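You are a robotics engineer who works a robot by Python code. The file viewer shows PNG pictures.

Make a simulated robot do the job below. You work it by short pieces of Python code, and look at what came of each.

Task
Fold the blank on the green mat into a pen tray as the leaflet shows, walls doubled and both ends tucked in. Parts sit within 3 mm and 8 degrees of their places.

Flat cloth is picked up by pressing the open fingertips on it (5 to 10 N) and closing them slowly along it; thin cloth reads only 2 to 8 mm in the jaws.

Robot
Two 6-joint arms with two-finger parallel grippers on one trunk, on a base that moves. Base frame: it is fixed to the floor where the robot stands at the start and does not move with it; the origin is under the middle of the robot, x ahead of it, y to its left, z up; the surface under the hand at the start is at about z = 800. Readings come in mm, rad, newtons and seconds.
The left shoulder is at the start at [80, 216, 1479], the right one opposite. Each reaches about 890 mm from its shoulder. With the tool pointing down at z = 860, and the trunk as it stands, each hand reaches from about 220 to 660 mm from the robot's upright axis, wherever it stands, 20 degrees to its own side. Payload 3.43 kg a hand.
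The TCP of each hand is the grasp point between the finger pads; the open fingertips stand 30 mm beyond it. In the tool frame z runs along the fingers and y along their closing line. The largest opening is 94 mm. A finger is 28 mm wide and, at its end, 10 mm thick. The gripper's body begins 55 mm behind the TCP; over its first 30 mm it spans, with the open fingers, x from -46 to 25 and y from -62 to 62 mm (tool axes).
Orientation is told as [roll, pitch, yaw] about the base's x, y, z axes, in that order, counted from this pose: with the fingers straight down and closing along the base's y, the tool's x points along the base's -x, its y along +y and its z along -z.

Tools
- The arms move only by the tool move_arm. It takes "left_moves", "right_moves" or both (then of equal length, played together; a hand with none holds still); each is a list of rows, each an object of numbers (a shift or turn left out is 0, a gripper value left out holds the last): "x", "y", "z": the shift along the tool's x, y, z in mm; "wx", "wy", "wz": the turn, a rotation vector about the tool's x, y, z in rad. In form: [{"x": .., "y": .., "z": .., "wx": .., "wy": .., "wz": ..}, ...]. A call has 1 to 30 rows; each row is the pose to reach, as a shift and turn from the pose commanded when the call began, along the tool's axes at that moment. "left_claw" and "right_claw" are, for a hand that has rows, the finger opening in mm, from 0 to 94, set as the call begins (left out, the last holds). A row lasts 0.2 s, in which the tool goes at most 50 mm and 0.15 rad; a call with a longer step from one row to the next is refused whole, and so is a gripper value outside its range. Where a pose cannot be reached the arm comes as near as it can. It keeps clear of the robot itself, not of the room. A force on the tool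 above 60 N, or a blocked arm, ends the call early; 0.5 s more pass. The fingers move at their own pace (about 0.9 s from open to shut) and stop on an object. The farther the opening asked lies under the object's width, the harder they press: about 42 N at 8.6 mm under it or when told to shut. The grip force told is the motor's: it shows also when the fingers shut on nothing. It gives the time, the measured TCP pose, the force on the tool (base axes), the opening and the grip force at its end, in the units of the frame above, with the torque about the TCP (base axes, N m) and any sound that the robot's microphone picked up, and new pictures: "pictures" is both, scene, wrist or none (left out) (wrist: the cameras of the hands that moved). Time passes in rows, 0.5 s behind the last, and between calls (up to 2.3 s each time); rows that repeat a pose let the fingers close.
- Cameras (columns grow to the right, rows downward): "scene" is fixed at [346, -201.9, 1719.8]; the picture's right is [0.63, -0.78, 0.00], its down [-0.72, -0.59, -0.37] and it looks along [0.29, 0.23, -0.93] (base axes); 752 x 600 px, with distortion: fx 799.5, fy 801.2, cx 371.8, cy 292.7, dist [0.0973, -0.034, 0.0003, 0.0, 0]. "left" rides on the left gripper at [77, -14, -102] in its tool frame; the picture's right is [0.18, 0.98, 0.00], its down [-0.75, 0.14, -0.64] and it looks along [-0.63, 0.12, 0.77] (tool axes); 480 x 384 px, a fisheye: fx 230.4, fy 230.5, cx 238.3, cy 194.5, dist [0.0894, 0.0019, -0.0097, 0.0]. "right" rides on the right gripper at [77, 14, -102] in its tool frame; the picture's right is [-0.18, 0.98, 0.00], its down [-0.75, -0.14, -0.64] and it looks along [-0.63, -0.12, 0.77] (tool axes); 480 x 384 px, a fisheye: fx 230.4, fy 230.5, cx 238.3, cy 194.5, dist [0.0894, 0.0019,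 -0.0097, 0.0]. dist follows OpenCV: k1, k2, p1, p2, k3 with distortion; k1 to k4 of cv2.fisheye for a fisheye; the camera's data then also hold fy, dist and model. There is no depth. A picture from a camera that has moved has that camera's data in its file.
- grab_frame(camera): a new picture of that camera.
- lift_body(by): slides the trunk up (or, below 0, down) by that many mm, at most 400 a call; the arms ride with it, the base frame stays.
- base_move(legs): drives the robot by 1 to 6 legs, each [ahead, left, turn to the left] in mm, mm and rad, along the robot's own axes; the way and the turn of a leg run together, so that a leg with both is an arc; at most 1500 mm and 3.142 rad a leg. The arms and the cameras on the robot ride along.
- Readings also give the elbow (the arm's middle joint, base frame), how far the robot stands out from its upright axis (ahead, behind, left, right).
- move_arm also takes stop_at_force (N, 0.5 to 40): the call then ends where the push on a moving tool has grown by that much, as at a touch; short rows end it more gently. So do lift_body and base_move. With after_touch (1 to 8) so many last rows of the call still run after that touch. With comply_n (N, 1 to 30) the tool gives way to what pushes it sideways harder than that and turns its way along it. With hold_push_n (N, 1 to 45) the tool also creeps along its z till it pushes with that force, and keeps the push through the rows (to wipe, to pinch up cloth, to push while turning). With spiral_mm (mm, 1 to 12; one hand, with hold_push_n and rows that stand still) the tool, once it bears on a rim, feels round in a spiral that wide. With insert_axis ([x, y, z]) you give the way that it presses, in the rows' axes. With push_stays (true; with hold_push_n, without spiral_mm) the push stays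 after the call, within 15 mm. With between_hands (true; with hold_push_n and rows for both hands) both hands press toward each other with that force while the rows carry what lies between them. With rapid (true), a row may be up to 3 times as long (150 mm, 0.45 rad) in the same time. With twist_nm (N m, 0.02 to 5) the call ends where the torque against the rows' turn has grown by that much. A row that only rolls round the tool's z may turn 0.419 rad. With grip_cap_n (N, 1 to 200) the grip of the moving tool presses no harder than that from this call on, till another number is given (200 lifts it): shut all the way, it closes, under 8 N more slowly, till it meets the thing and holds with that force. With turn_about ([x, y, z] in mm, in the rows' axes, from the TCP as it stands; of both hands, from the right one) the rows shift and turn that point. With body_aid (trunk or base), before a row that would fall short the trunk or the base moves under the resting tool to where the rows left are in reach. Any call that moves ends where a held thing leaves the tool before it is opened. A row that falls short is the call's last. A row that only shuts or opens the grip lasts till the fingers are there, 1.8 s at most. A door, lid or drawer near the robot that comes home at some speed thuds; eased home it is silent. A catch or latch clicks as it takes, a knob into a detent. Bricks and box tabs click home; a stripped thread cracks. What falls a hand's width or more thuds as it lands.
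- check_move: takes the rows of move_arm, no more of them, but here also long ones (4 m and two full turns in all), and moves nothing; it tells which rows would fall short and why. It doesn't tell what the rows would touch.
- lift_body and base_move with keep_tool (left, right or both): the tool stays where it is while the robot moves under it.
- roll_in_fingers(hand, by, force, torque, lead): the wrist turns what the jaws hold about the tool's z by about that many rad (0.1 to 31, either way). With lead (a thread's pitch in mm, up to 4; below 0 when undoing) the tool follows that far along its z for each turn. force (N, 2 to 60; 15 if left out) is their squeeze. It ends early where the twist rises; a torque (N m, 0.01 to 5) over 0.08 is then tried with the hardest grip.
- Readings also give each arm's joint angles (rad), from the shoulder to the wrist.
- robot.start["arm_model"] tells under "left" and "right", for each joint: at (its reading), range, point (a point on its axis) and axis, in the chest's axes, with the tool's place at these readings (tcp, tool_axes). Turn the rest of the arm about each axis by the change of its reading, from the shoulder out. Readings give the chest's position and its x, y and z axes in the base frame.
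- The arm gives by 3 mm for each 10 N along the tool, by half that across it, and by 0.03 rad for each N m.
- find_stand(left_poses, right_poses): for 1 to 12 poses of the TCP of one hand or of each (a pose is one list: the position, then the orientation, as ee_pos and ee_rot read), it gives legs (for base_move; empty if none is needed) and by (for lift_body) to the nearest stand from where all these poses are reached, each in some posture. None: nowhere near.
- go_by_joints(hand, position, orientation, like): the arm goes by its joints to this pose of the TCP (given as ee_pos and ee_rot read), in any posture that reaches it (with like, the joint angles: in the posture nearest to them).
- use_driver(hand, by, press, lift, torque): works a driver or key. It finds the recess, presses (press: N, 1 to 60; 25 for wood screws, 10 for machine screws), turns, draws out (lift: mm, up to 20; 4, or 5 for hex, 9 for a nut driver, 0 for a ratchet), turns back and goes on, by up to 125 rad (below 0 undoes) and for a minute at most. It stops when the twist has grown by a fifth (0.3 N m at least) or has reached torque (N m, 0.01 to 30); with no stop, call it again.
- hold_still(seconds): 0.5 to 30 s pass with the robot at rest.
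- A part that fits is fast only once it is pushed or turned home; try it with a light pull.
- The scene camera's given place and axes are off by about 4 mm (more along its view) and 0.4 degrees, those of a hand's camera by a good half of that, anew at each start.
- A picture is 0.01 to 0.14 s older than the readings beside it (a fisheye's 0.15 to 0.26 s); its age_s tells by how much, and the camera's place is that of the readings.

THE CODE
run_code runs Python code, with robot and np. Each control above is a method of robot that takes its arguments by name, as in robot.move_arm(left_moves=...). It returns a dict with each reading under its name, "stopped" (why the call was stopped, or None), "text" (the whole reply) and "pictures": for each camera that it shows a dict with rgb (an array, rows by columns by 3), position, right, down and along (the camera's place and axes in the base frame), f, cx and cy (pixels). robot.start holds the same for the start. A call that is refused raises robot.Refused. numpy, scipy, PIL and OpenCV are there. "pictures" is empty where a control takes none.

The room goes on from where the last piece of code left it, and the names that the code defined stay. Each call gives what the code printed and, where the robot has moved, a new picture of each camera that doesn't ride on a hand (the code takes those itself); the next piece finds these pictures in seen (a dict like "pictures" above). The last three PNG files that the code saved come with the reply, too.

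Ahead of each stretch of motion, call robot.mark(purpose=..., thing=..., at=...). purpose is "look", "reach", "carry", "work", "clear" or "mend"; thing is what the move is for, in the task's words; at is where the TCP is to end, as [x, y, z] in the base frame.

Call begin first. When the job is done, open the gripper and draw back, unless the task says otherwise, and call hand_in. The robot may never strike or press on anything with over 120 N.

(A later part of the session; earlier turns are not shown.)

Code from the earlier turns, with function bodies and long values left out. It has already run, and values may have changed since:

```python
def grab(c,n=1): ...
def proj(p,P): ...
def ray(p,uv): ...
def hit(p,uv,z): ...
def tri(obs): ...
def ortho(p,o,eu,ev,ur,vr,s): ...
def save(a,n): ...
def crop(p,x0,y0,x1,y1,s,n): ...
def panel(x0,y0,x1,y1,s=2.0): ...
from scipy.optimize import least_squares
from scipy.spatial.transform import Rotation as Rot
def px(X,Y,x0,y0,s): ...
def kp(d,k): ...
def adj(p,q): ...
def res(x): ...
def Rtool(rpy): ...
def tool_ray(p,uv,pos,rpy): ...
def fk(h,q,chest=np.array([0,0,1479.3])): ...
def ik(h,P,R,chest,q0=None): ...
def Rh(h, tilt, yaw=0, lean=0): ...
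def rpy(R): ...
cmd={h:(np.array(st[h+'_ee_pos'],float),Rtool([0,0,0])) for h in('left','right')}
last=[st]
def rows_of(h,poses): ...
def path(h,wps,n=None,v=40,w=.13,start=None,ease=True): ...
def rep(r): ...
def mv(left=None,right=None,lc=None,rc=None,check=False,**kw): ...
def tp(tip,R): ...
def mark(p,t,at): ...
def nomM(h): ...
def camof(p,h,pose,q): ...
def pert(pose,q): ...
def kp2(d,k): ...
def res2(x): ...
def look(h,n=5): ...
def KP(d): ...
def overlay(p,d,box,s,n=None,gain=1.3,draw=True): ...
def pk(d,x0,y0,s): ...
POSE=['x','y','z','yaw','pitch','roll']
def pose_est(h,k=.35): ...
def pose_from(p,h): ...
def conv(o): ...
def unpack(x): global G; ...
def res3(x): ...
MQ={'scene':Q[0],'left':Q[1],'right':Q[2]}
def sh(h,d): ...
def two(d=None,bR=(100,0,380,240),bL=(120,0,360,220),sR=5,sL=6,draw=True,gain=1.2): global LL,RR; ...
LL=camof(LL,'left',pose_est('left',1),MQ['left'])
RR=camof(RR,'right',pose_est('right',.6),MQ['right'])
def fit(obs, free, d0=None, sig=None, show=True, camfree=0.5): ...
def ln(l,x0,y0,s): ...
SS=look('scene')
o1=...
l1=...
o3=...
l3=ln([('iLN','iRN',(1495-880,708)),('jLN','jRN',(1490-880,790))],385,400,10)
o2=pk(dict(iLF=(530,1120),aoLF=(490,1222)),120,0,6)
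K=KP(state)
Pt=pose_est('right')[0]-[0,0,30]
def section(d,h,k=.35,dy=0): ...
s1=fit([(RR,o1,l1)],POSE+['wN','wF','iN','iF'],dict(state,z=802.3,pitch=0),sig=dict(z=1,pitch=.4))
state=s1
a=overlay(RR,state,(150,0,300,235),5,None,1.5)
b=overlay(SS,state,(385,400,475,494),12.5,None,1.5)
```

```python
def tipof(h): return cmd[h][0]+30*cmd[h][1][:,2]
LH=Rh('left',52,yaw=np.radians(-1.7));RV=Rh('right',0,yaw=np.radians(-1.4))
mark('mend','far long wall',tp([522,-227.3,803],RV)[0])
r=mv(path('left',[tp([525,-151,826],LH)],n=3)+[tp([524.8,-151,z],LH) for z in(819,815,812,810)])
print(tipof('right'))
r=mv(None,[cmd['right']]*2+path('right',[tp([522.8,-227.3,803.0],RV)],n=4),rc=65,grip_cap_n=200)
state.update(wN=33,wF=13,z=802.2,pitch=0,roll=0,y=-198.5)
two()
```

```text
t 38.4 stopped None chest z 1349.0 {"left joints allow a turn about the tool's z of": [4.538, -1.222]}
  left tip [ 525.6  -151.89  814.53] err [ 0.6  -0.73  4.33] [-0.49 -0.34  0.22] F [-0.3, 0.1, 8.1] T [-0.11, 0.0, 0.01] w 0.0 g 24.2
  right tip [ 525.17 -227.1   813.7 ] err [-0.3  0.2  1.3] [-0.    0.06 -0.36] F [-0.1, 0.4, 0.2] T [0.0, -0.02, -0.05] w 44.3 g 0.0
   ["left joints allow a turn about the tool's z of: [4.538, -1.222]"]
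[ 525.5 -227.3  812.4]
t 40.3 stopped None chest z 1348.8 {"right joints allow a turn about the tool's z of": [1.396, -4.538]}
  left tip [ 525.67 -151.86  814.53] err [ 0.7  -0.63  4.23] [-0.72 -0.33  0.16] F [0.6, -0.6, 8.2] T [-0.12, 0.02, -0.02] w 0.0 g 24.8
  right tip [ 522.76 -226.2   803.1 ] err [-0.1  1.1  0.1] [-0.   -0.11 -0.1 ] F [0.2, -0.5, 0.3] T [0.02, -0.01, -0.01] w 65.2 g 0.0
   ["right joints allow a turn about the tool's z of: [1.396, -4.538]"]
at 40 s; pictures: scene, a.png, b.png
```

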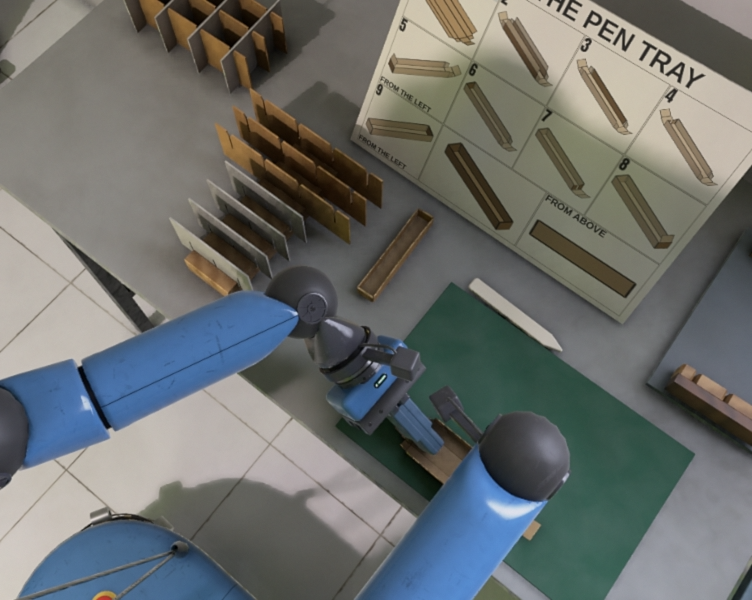

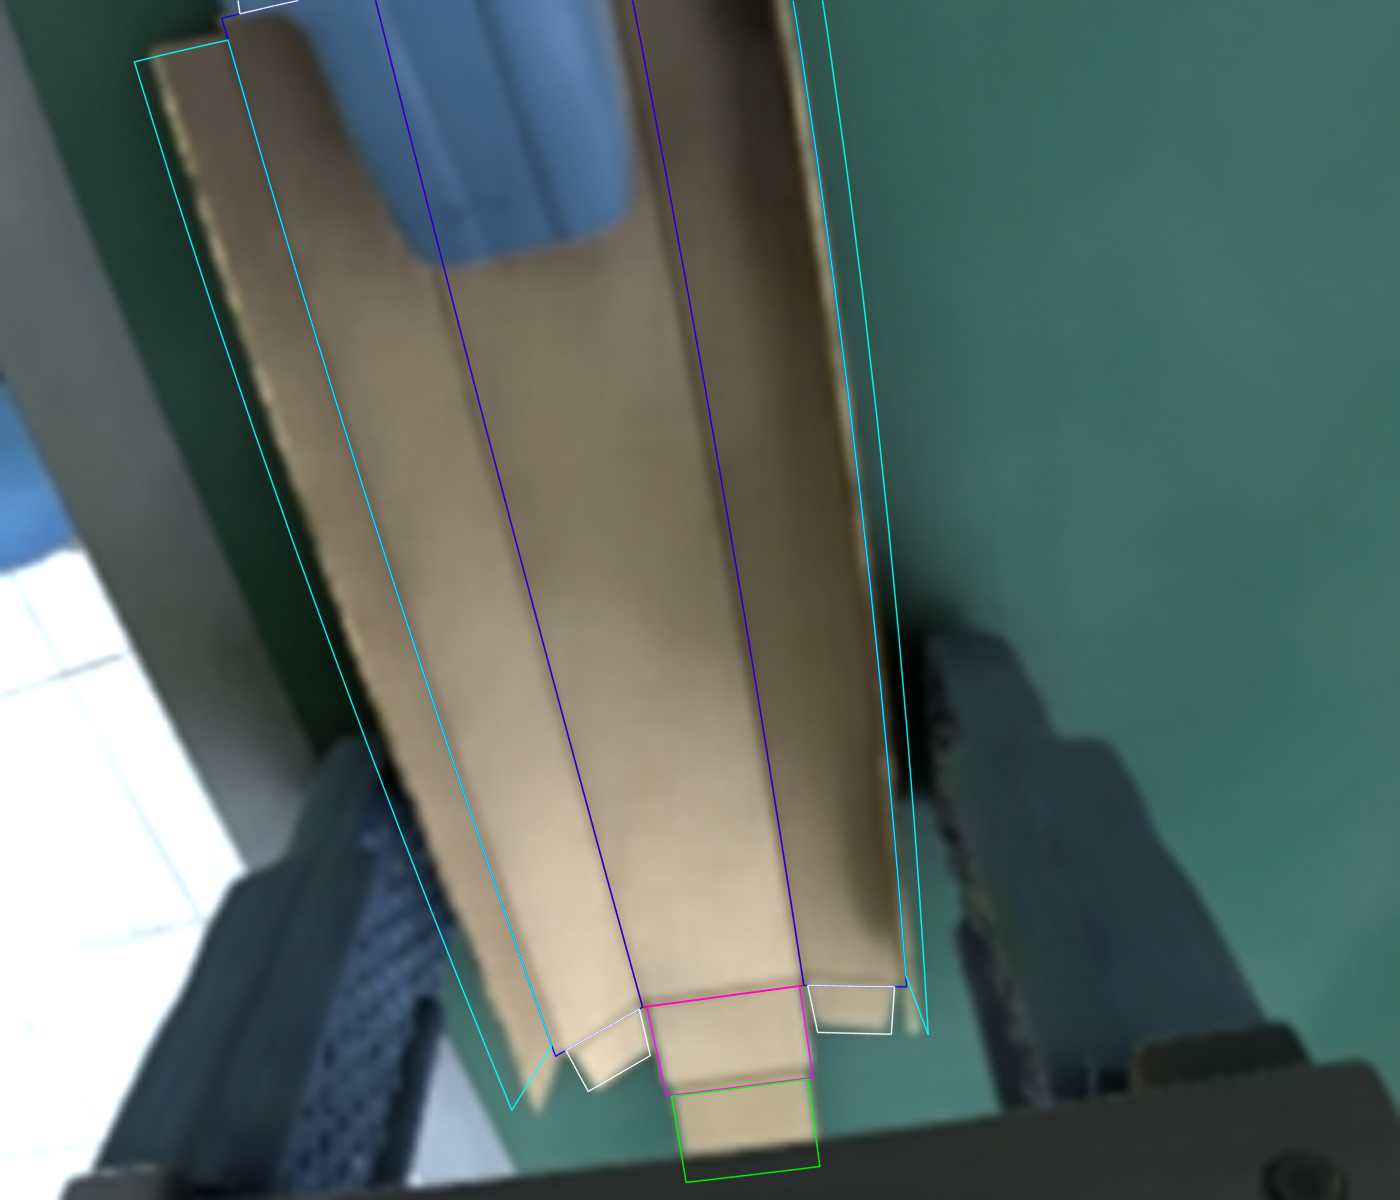

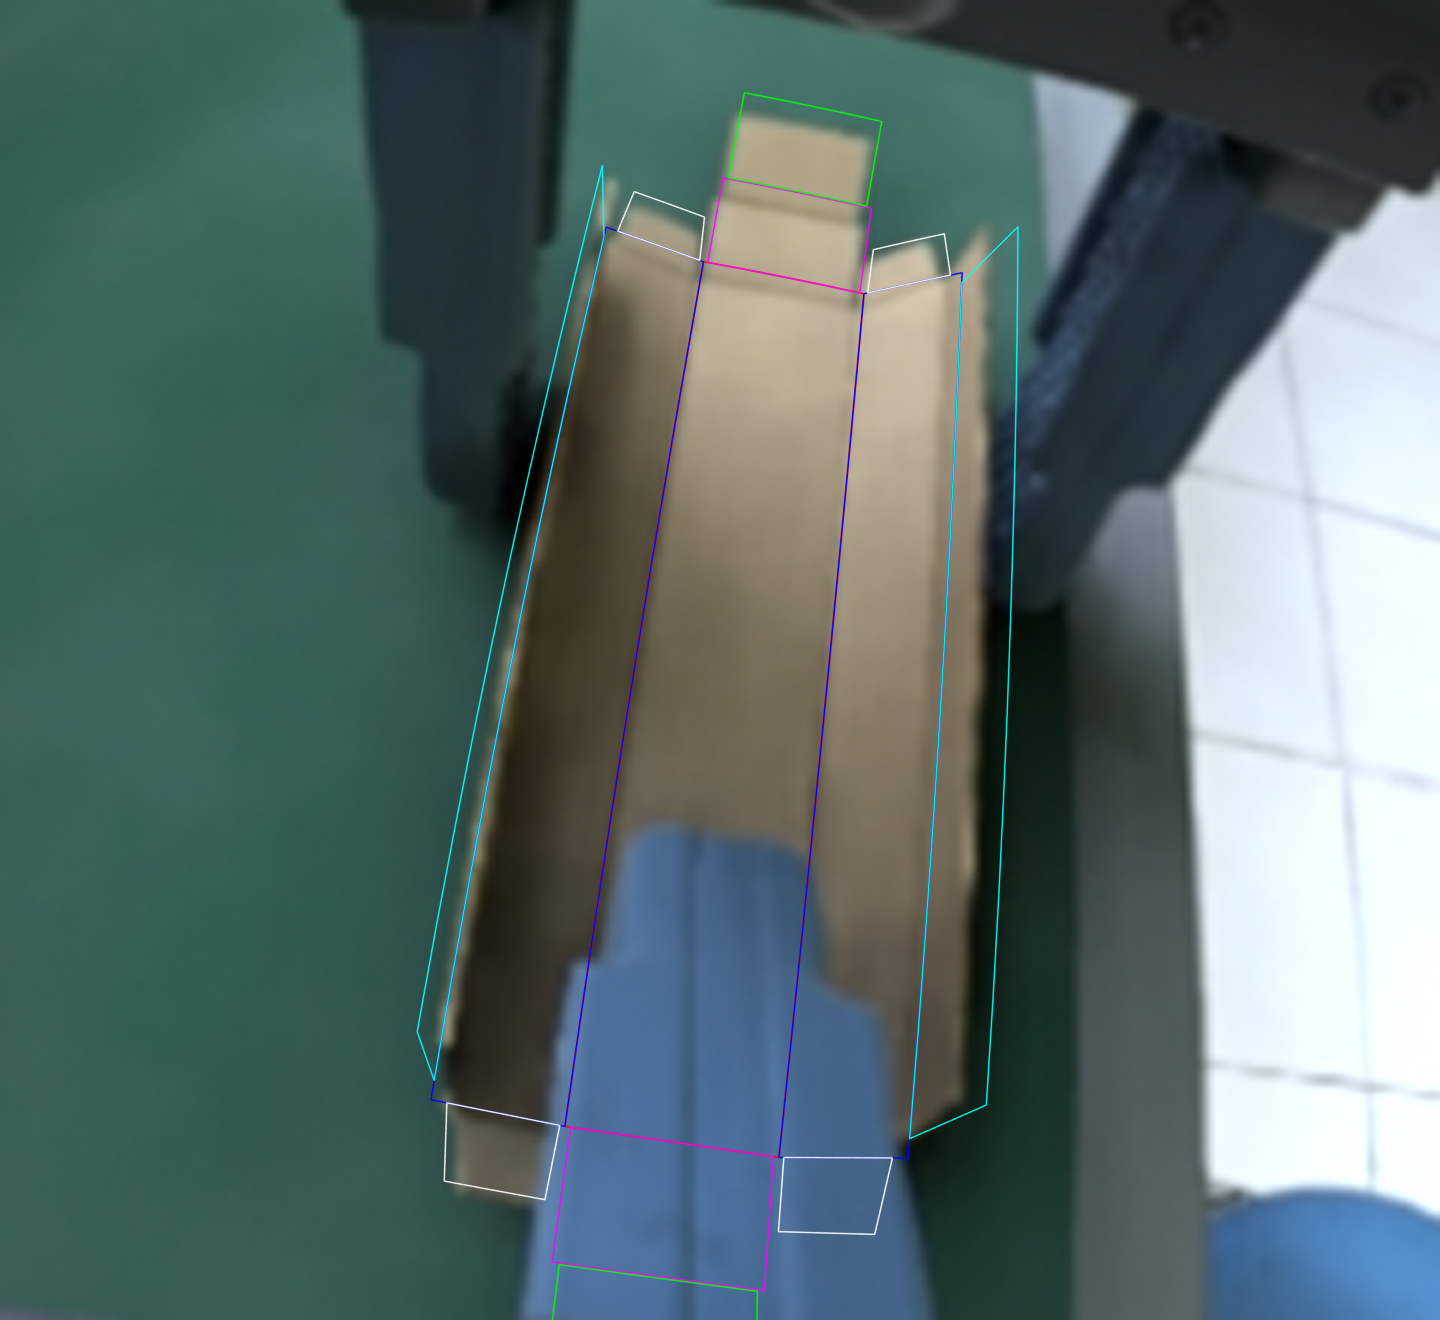

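```python
def rot_about(pose,piv,rv):
    R=Rot.from_rotvec(np.radians(rv)).as_matrix();piv=np.asarray(piv,float);return (piv+R@(pose[0]-piv),R@pose[1])
arc=[(-2.5,-.3),(-4.8,-.3),(-5.8,-.2),(-6.4,.8),(-7.1,1.9),(-8.0,3.1),(-9.1,4.4),(-10.5,5.7),(-12.2,6.7),(-14.2,7.3),(-16.2,7.6),(-18.0,7.8),(-19.0,7.8)]
pr=[sh('right',[x,0,z]) for x,z in arc]
piv=tipof('left')+[-8,8.6,-11];b0=sh('left',[0,0,-1])
pl=[rot_about(b0,piv,[0,-a,0]) for a in[0,0,0,0,0,0,1,3,6,9,12,14,14]]
mv(pl,pr,check=True)
mark('work','long walls',pr[-1][0])
r=mv(pl,pr)
def look(h,n=5):
    p=grab(h,n)
    if h=='scene':return adj(p,MQ['scene'])
    k=1 if np.linalg.norm(last[0][h+'_wrist_force'])>2 else .35
    return camof(p,h,pose_est(h,k),MQ[h])
state.update(wN=37,wF=75,iN=45,iF=80)
two()
```

```text
every row is in reach
t 44.2 stopped None chest z 1348.8 {"left joints allow a turn about the tool's z of": [4.538, -1.396], "right joints allow a turn about the tool's z of": [1.396, -4.538]}
  left tip [ 523.75 -151.61  815.02] err [ 1.44 -0.33  3.97] [-0.93 -0.33  0.14] F [0.2, -1.1, 7.6] T [-0.16, 0.01, 0.01] w 0.0 g 24.3
  right tip [ 504.51 -225.89  810.8 ] err [0.7 1.2 0. ] [ 0.4  -0.01 -0.16] F [0.9, 0.0, 0.5] T [-0.01, 0.03, 0.0] w 65.2 g 0.2
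   ["left joints allow a turn about the tool's z of: [4.538, -1.396]", "right joints allow a turn about the tool's z of: [1.396, -4.538]"]
at 44 s; pictures: scene, a.png, b.png
```

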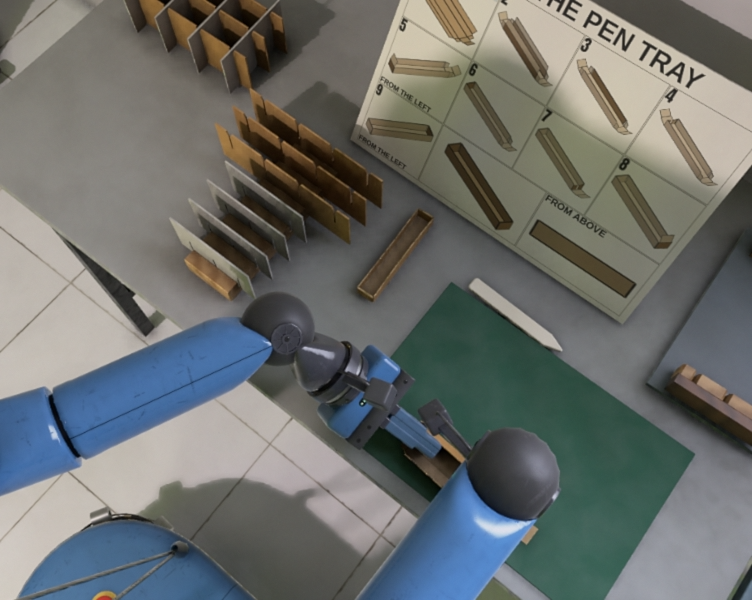

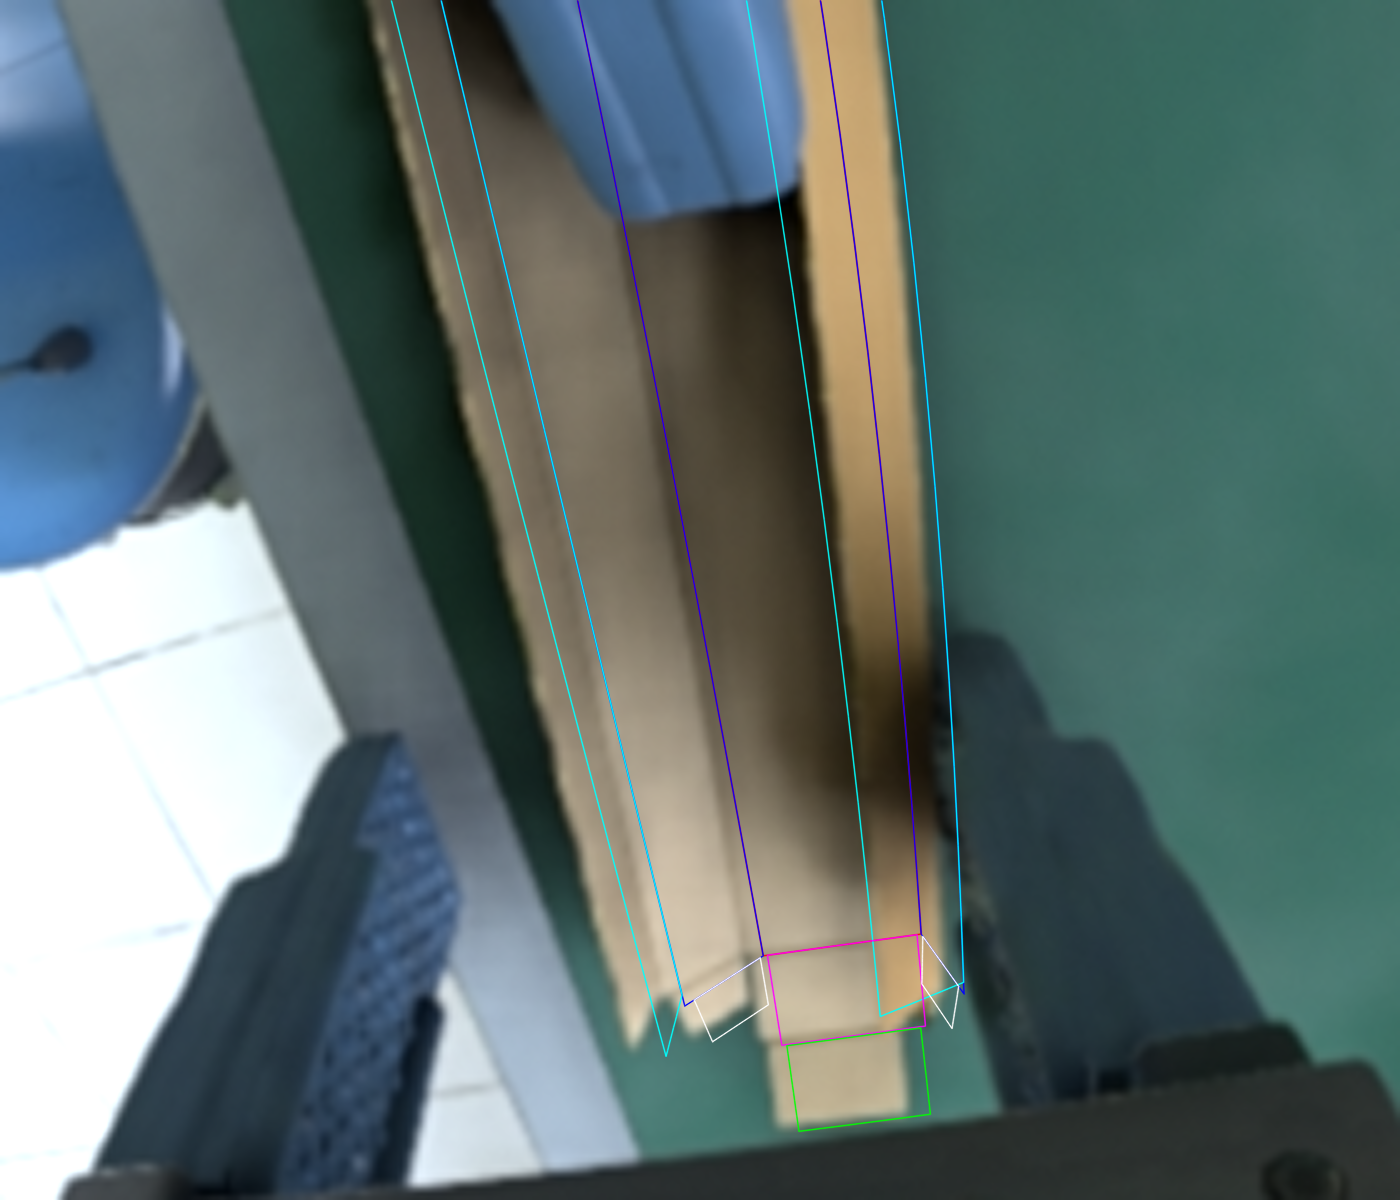

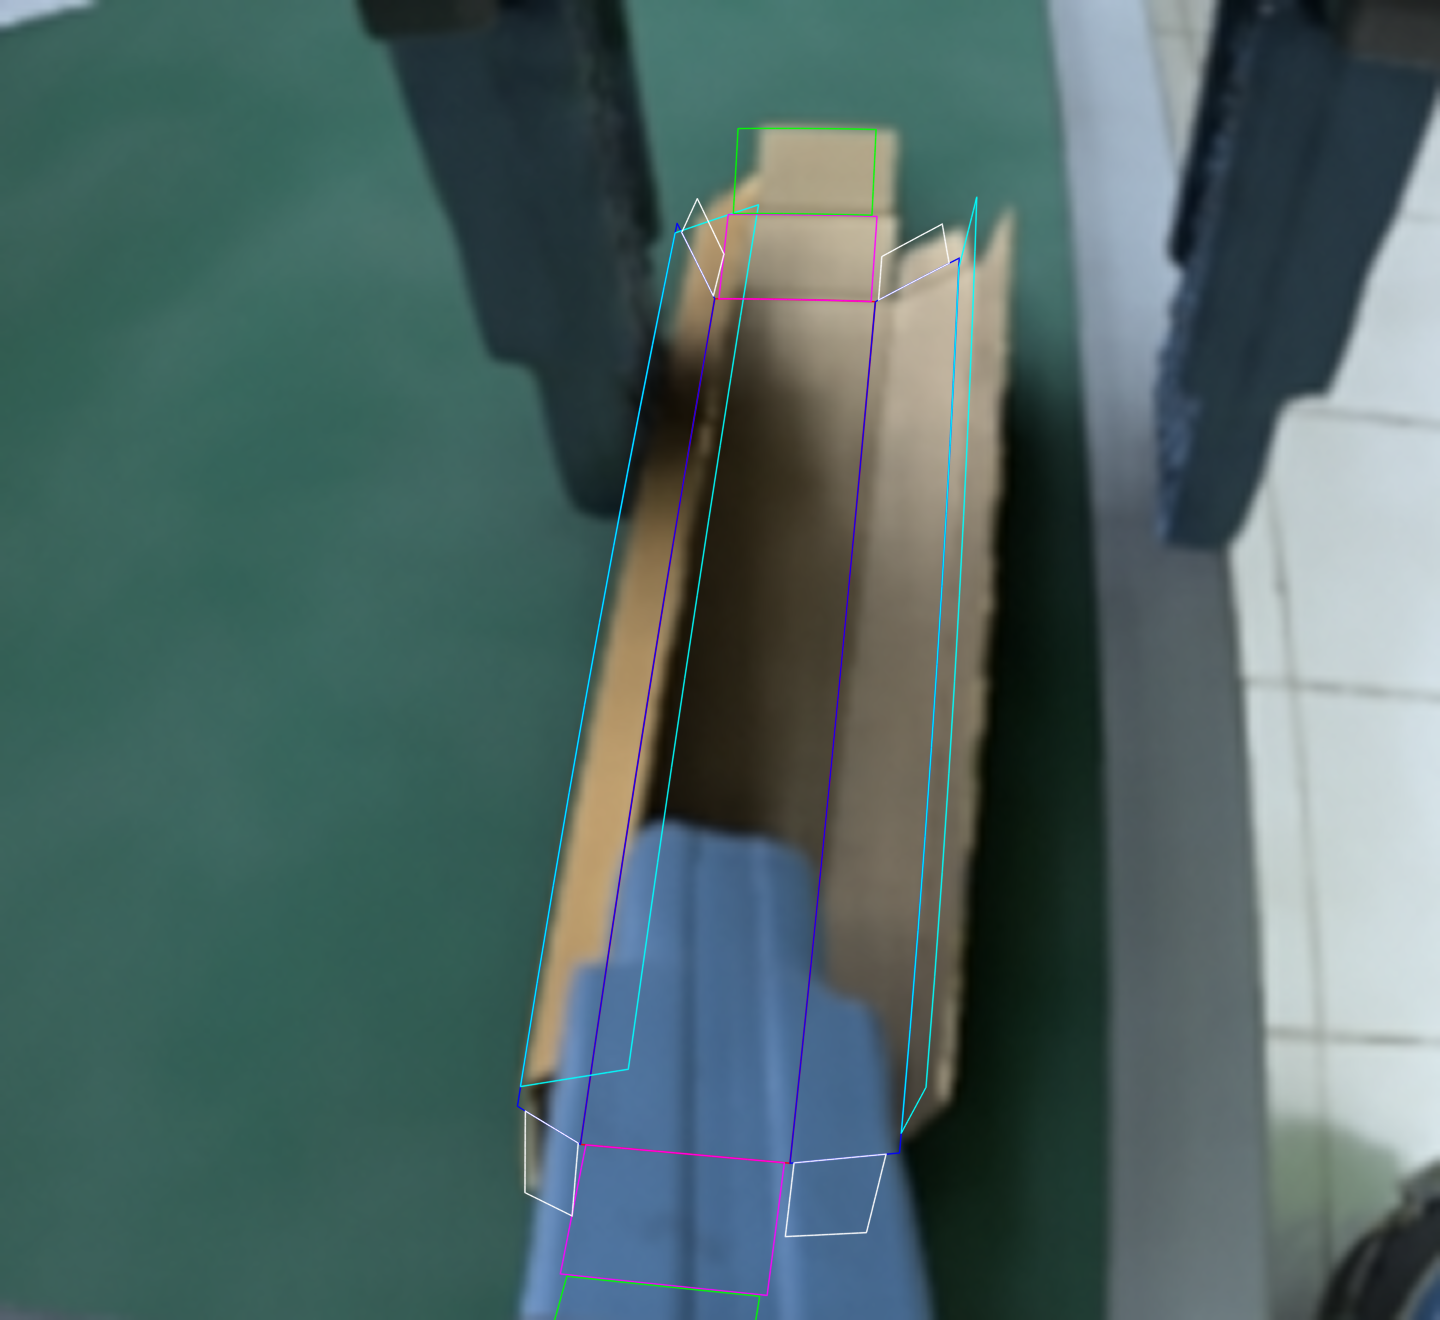

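```python
LH=Rh('left',52,yaw=np.radians(-2.8));RV=Rh('right',0,yaw=np.radians(-2.6))
pr=path('right',[tp([513,-227.3,805],RV),tp([520.5,-227.3,803.0],RV)],n=6)
pl=[cmd['left']]*4+path('left',[tp([524.8,-151,820],Rh('left',52,yaw=np.radians(-2),lean=-10)),tp([524.6,-151,845],LH)],n=5)
r=mv(pl,pr)
r=mv(None,[sh('right',[0,0,z]) for z in(0,0,0,0,.2,.4,.6,.8,.8,.8)],rc=26.5,grip_cap_n=7)
state.update(x=522,yaw=-92.8,wN=90,wF=90,iN=45,iF=75)
two()
```

```text
t 46.5 stopped None chest z 1348.1 {"left joints allow a turn about the tool's z of": [4.712, -1.222], "right joints allow a turn about the tool's z of": [1.396, -4.538]}
  left tip [ 525.38 -149.97  845.43] err [0.75 1.19 0.23] [-0.49 -0.19 -0.07] F [-0.2, 0.9, -0.7] T [0.02, -0.01, -0.02] w 0.0 g 24.4
  right tip [ 520.78 -227.25  802.4 ] err [ 0.3 -0.1 -0.6] [ 0.29  0.04 -0.16] F [0.4, -0.4, 2.1] T [-0.01, -0.02, 0.03] w 65.2 g 0.0
   ["left joints allow a turn about the tool's z of: [4.712, -1.222]", "right joints allow a turn about the tool's z of: [1.396, -4.538]"]
t 51.5 stopped None chest z 1348.1 {'left_mean force': [0.2, -0.23, -0.46], 'right_mean force': [-0.76, -0.24, 0.18], "right joints allow a turn about the tool's z of": [1.396, -4.538]}
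  left tip [ 525.48 -150.07  845.13] err [ 0.85  1.09 -0.07] [-0.49 -0.19 -0.07] F [-0.2, -0.8, 0.8] T [0.03, 0.01, 0.0] w 0.0 g 25.4
  right tip [ 521.17 -227.9   802.5 ] err [ 0.7 -0.6 -1.3] [ 0.    0.06 -0.16] F [0.9, 0.6, 0.3] T [0.01, 0.0, -0.01] w 26.6 g 0.0
   ['left_mean force: [0.2, -0.23, -0.46]', 'right_mean force: [-0.76, -0.24, 0.18]', "right joints allow a turn about the tool's z of: [1.396, -4.538]"]
at 52 s; pictures: scene, a.png, b.png
```

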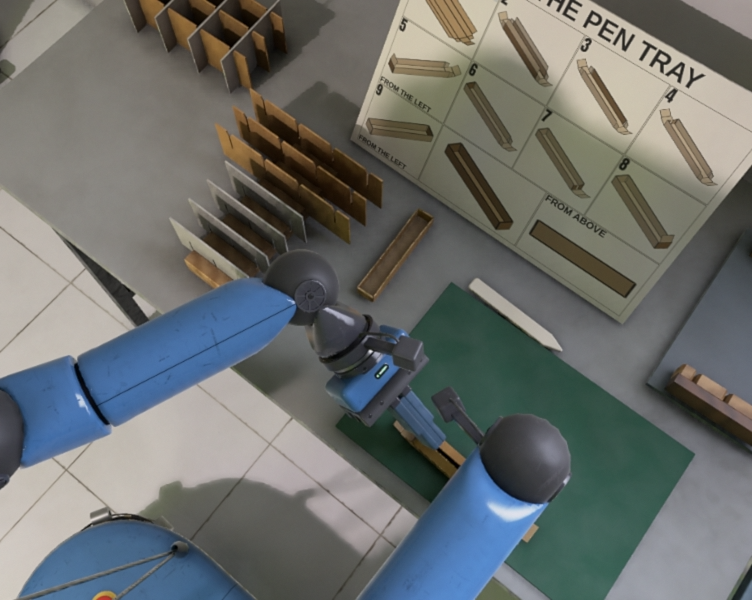

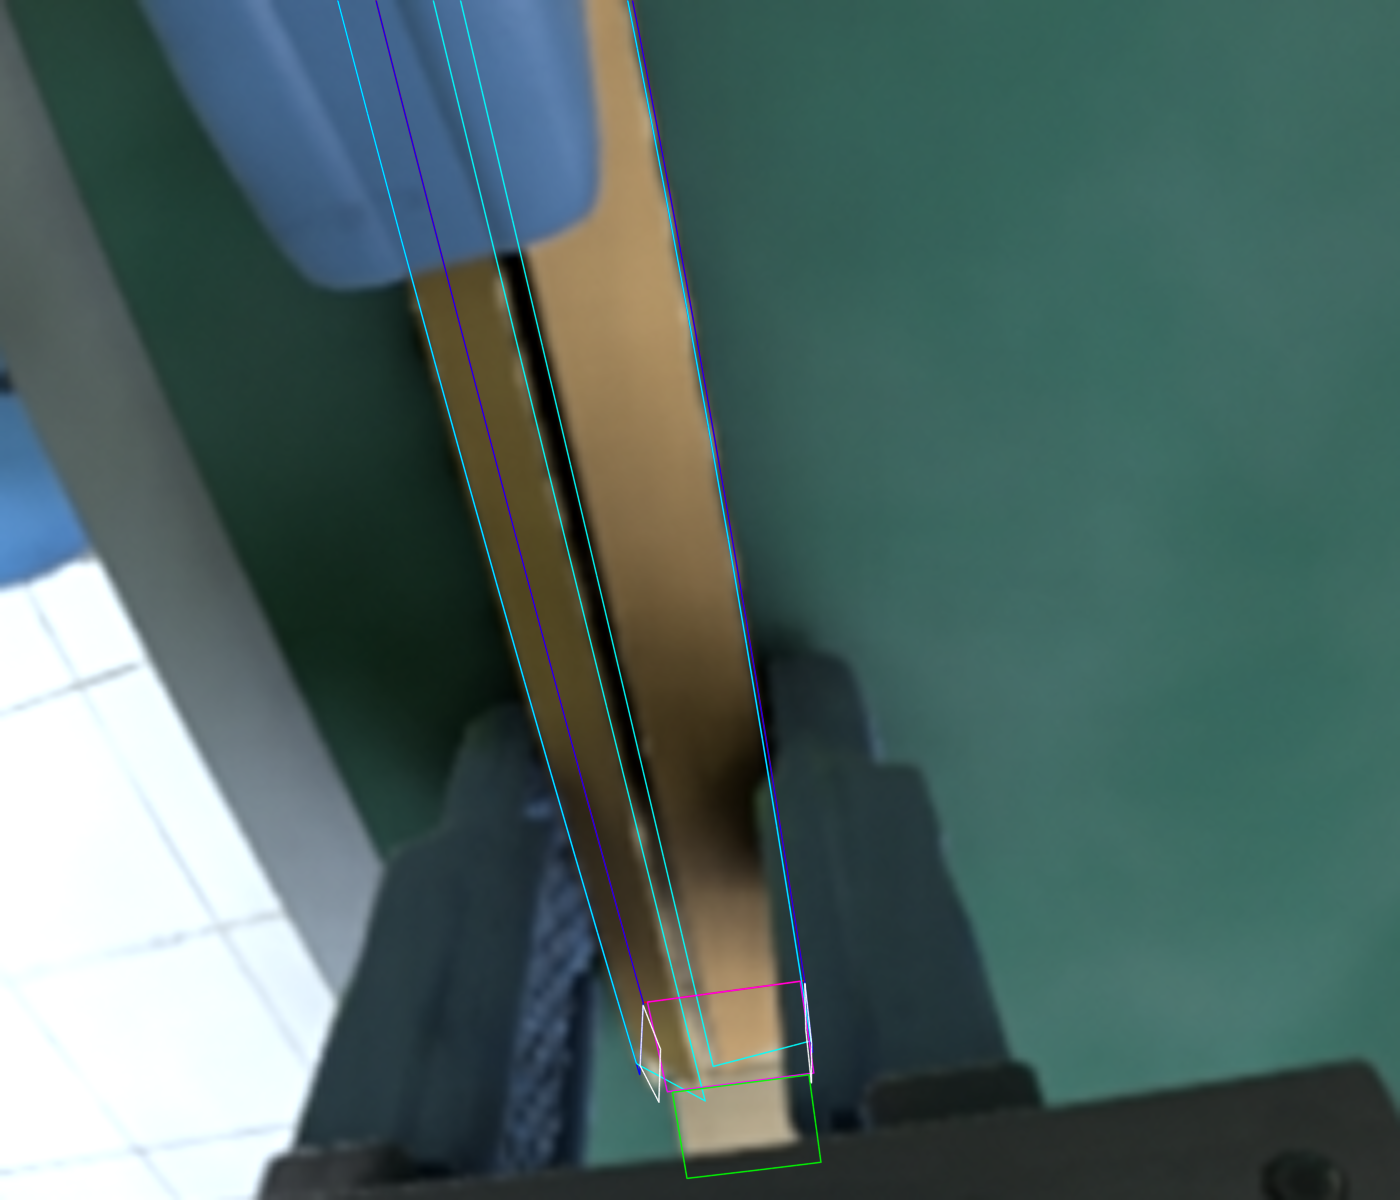

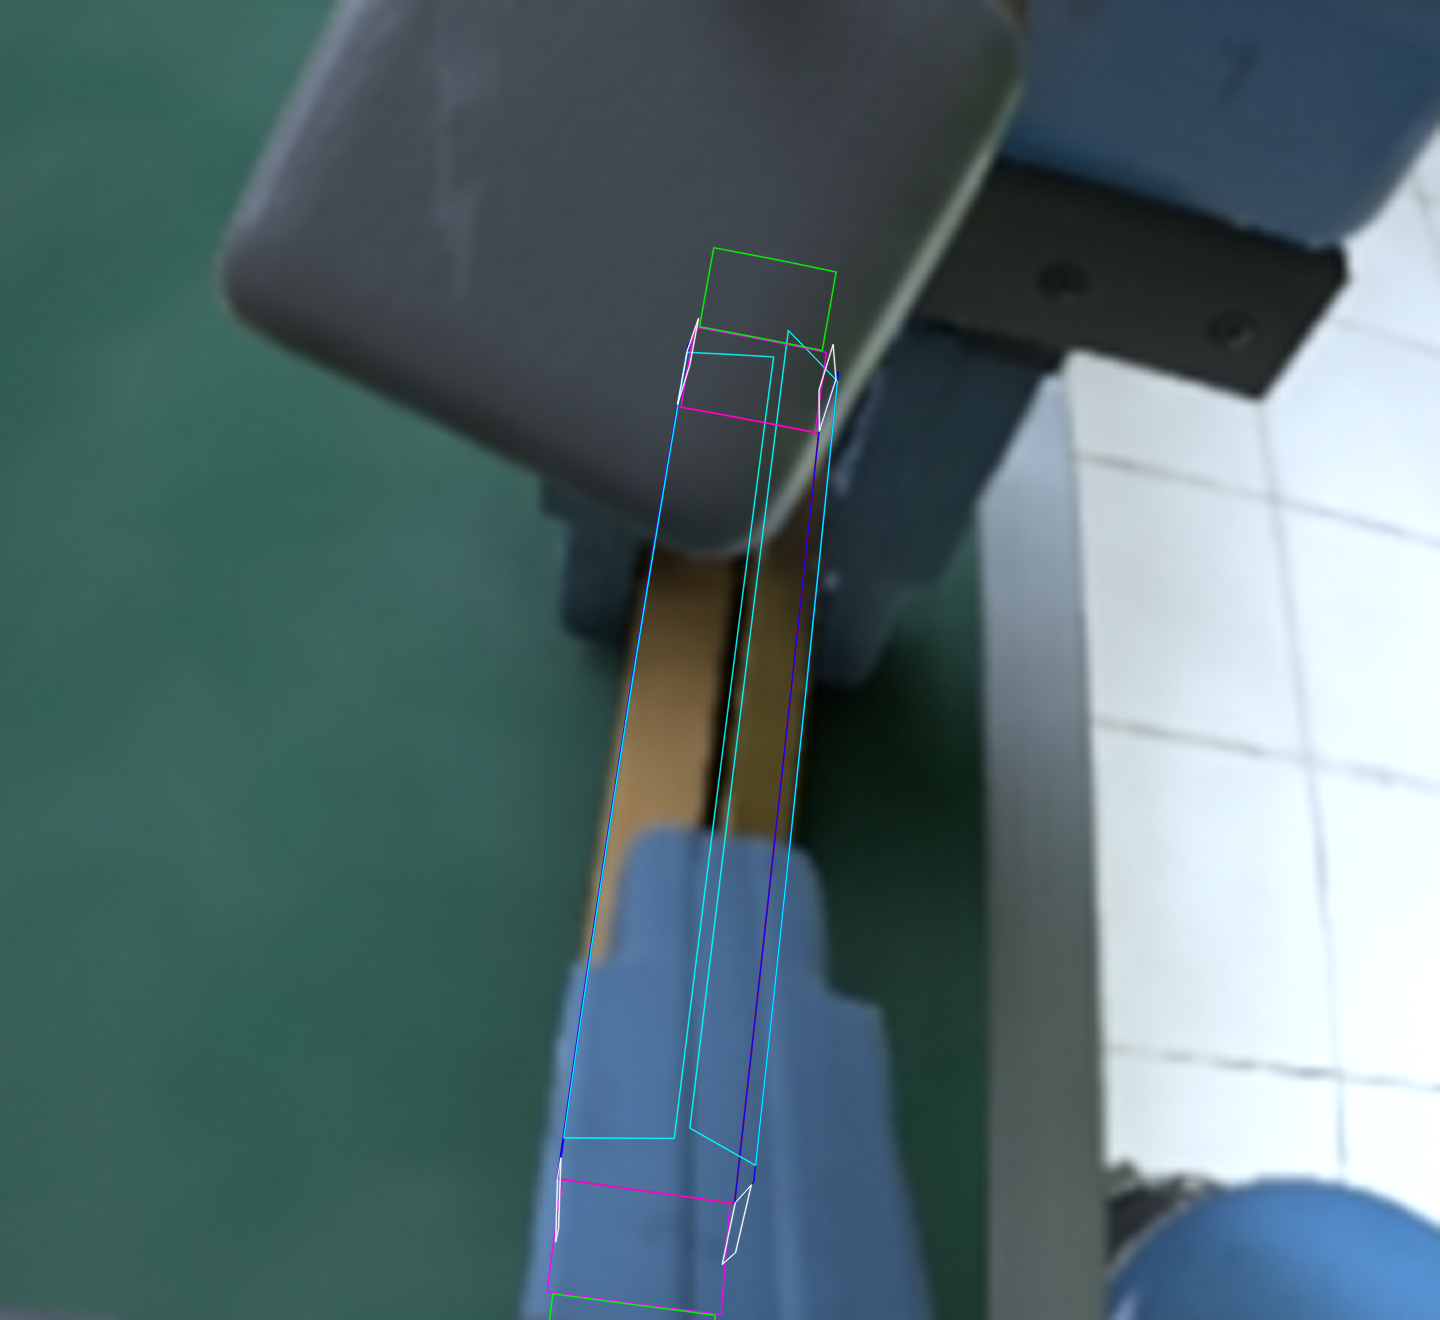

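```python
print(hit(RR,px(490,258,100,0,5),856.2),tipof('left'))
mark('work','inner strips of the long walls',tp([524.7,-153,817],LH)[0])
pl=path('left',[tp([524.6,-153,840],LH),tp([524.6,-153,818],LH)],n=12)
r=mv(pl,[cmd['right']],rc=32,grip_cap_n=200,stop_at_force=8)
state.update(wN=80,wF=80,iN=150,iF=150)
two()
```

```text
[ 526.2  -158.78  856.2 ] [ 524.6 -151.   845. ]
t 54.4 stopped None chest z 1348.1 {"left joints allow a turn about the tool's z of": [4.712, -1.222], "right joints allow a turn about the tool's z of": [1.396, -4.538]}
  left tip [ 524.8  -151.99  818.15] err [ 0.15  1.19 -0.07] [-0.55 -0.18 -0.01] F [0.4, 0.4, 0.1] T [0.0, 0.03, -0.01] w 0.0 g 24.6
  right tip [ 521.57 -226.    803.6 ] err [ 1.1  1.3 -0.2] [ 0.    0.06 -0.16] F [0.2, 0.6, 0.7] T [0.01, 0.0, 0.0] w 31.4 g 0.1
   ["left joints allow a turn about the tool's z of: [4.712, -1.222]", "right joints allow a turn about the tool's z of: [1.396, -4.538]"]
at 54 s; pictures: scene, a.png, b.png
```

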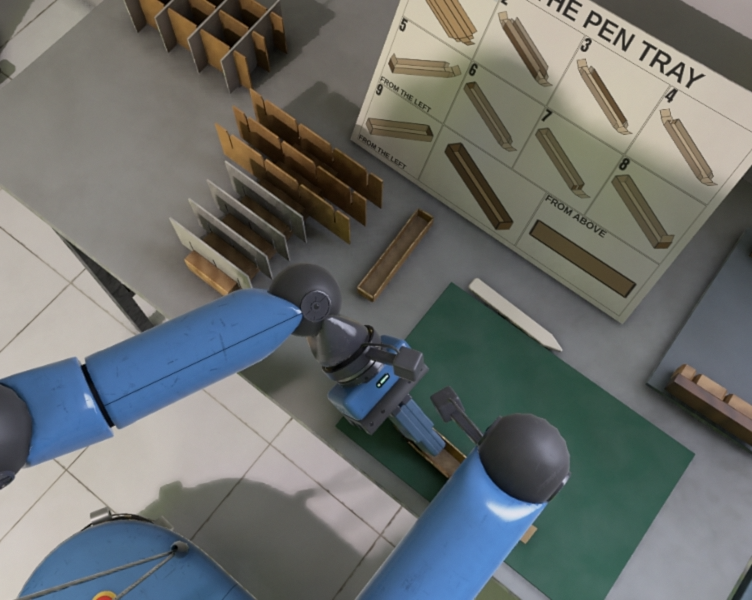

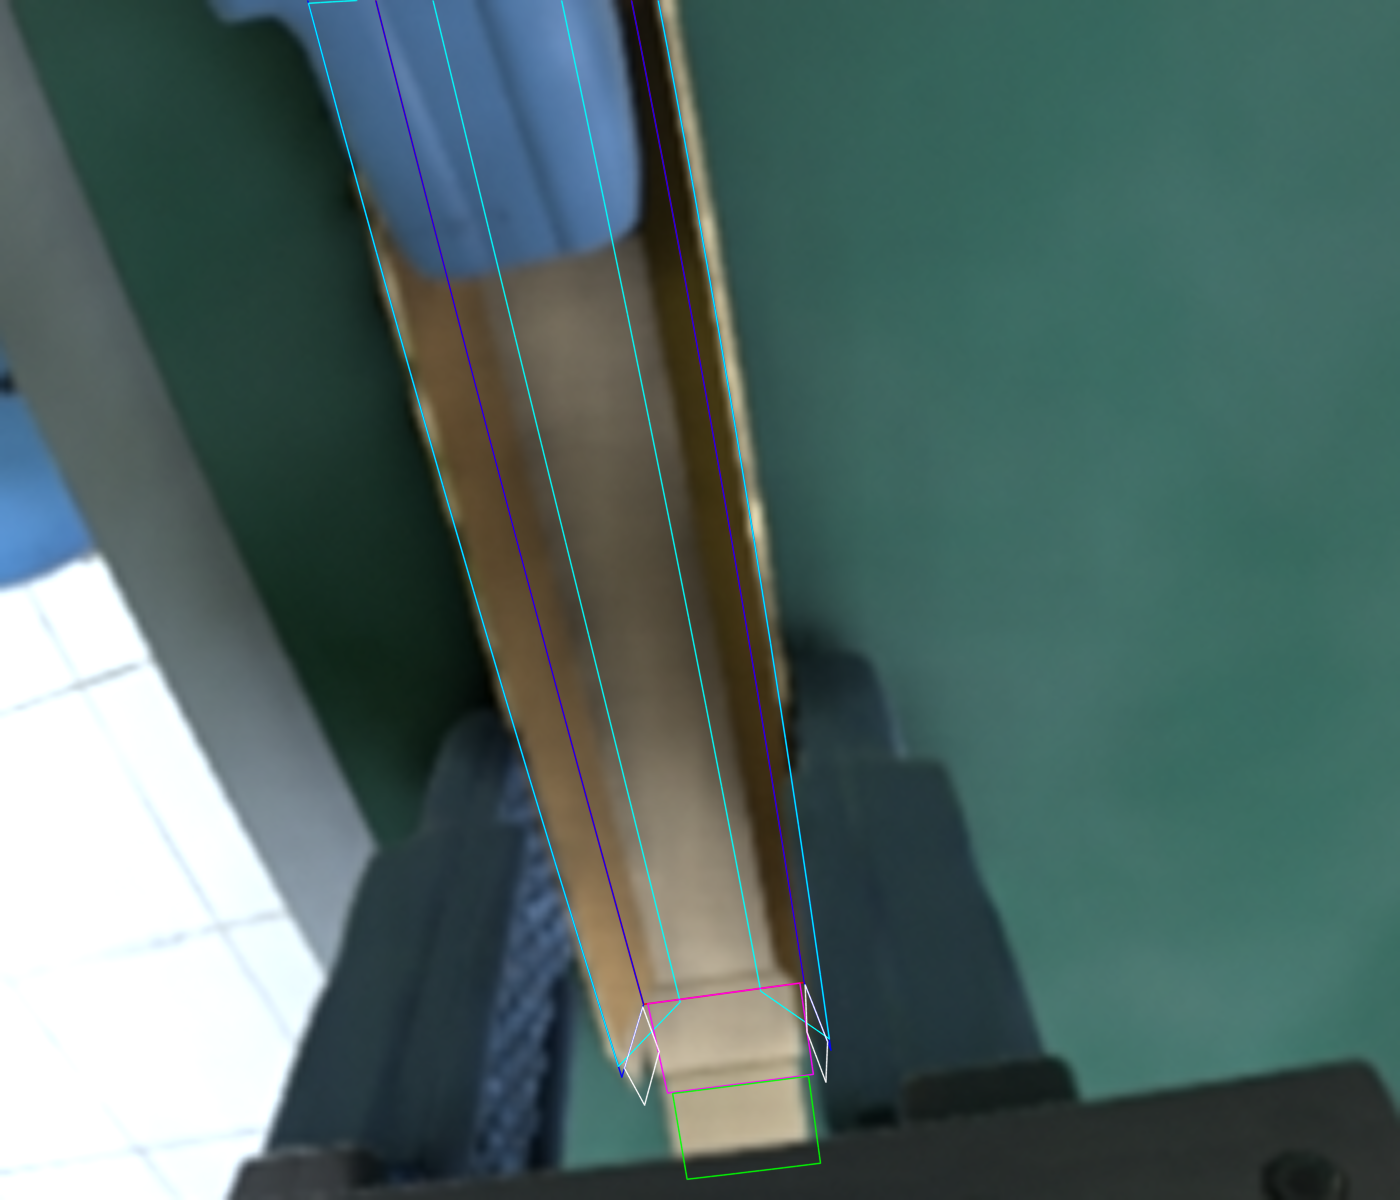

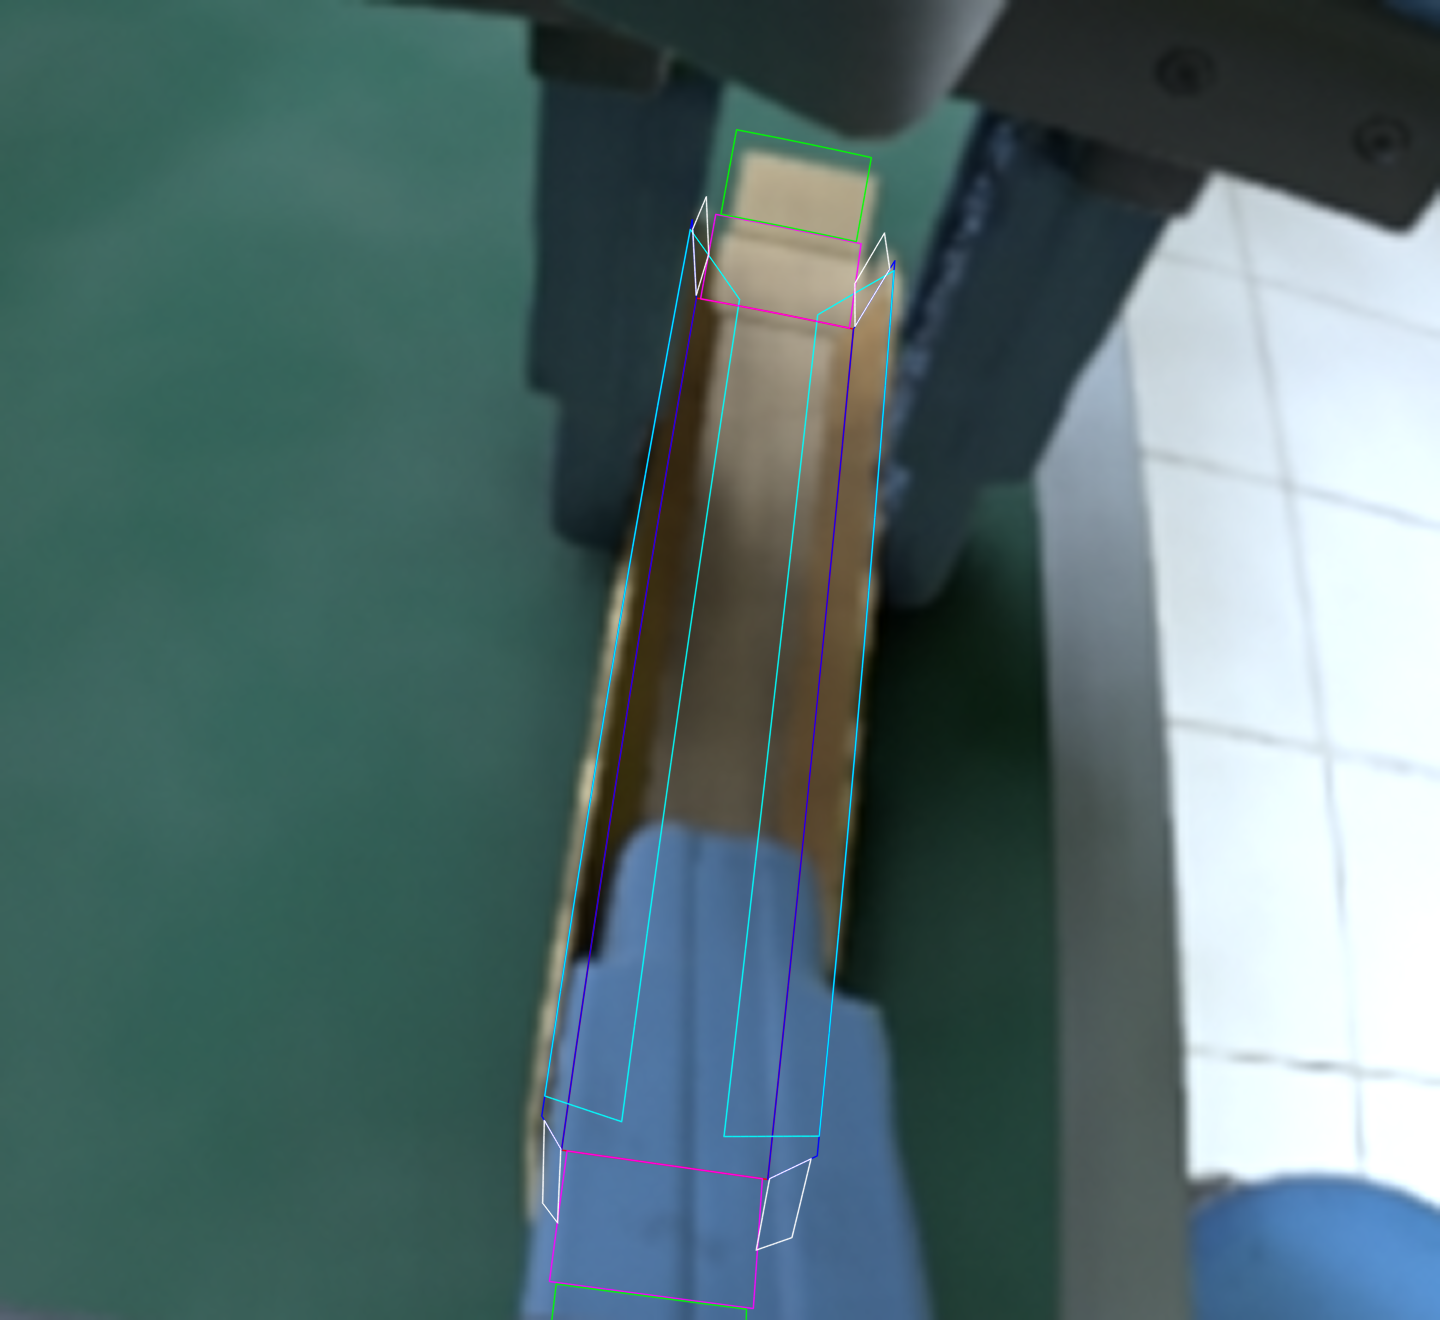

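```python
r=mv(path('left',[tp([524.9,-153,815.6],LH)],n=3),[cmd['right']]*5,rc=25,grip_cap_n=10)
state.update(wN=90,wF=90,iN=175,iF=175,y=-195.7)
two()
```

```text
t 55.7 stopped None chest z 1348.1 {'left_mean force': [-0.03, 0.01, 0.02], 'right_mean force': [0.16, 0.15, -0.25], "left joints allow a turn about the tool's z of": [4.538, -1.222], "right joints allow a turn about the tool's z of": [1.396, -4.538]}
  left tip [ 525.85 -153.85  815.23] err [ 0.85 -0.61 -0.67] [-0.72 -0.21  0.09] F [-0.1, 0.0, 0.1] T [-0.02, 0.01, 0.03] w 0.0 g 25.0
  right tip [ 521.27 -228.6   803.4 ] err [ 0.8 -1.3 -0.4] [ 0.    0.06 -0.16] F [0.0, -0.2, 0.9] T [0.01, 0.03, 0.01] w 24.3 g 3.8
   ['left_mean force: [-0.03, 0.01, 0.02]', 'right_mean force: [0.16, 0.15, -0.25]', "left joints allow a turn about the tool's z of: [4.538, -1.222]", "right joints allow a turn about the tool's z of: [1.396, -4.538]"]
at 56 s; pictures: scene, a.png, b.png
```

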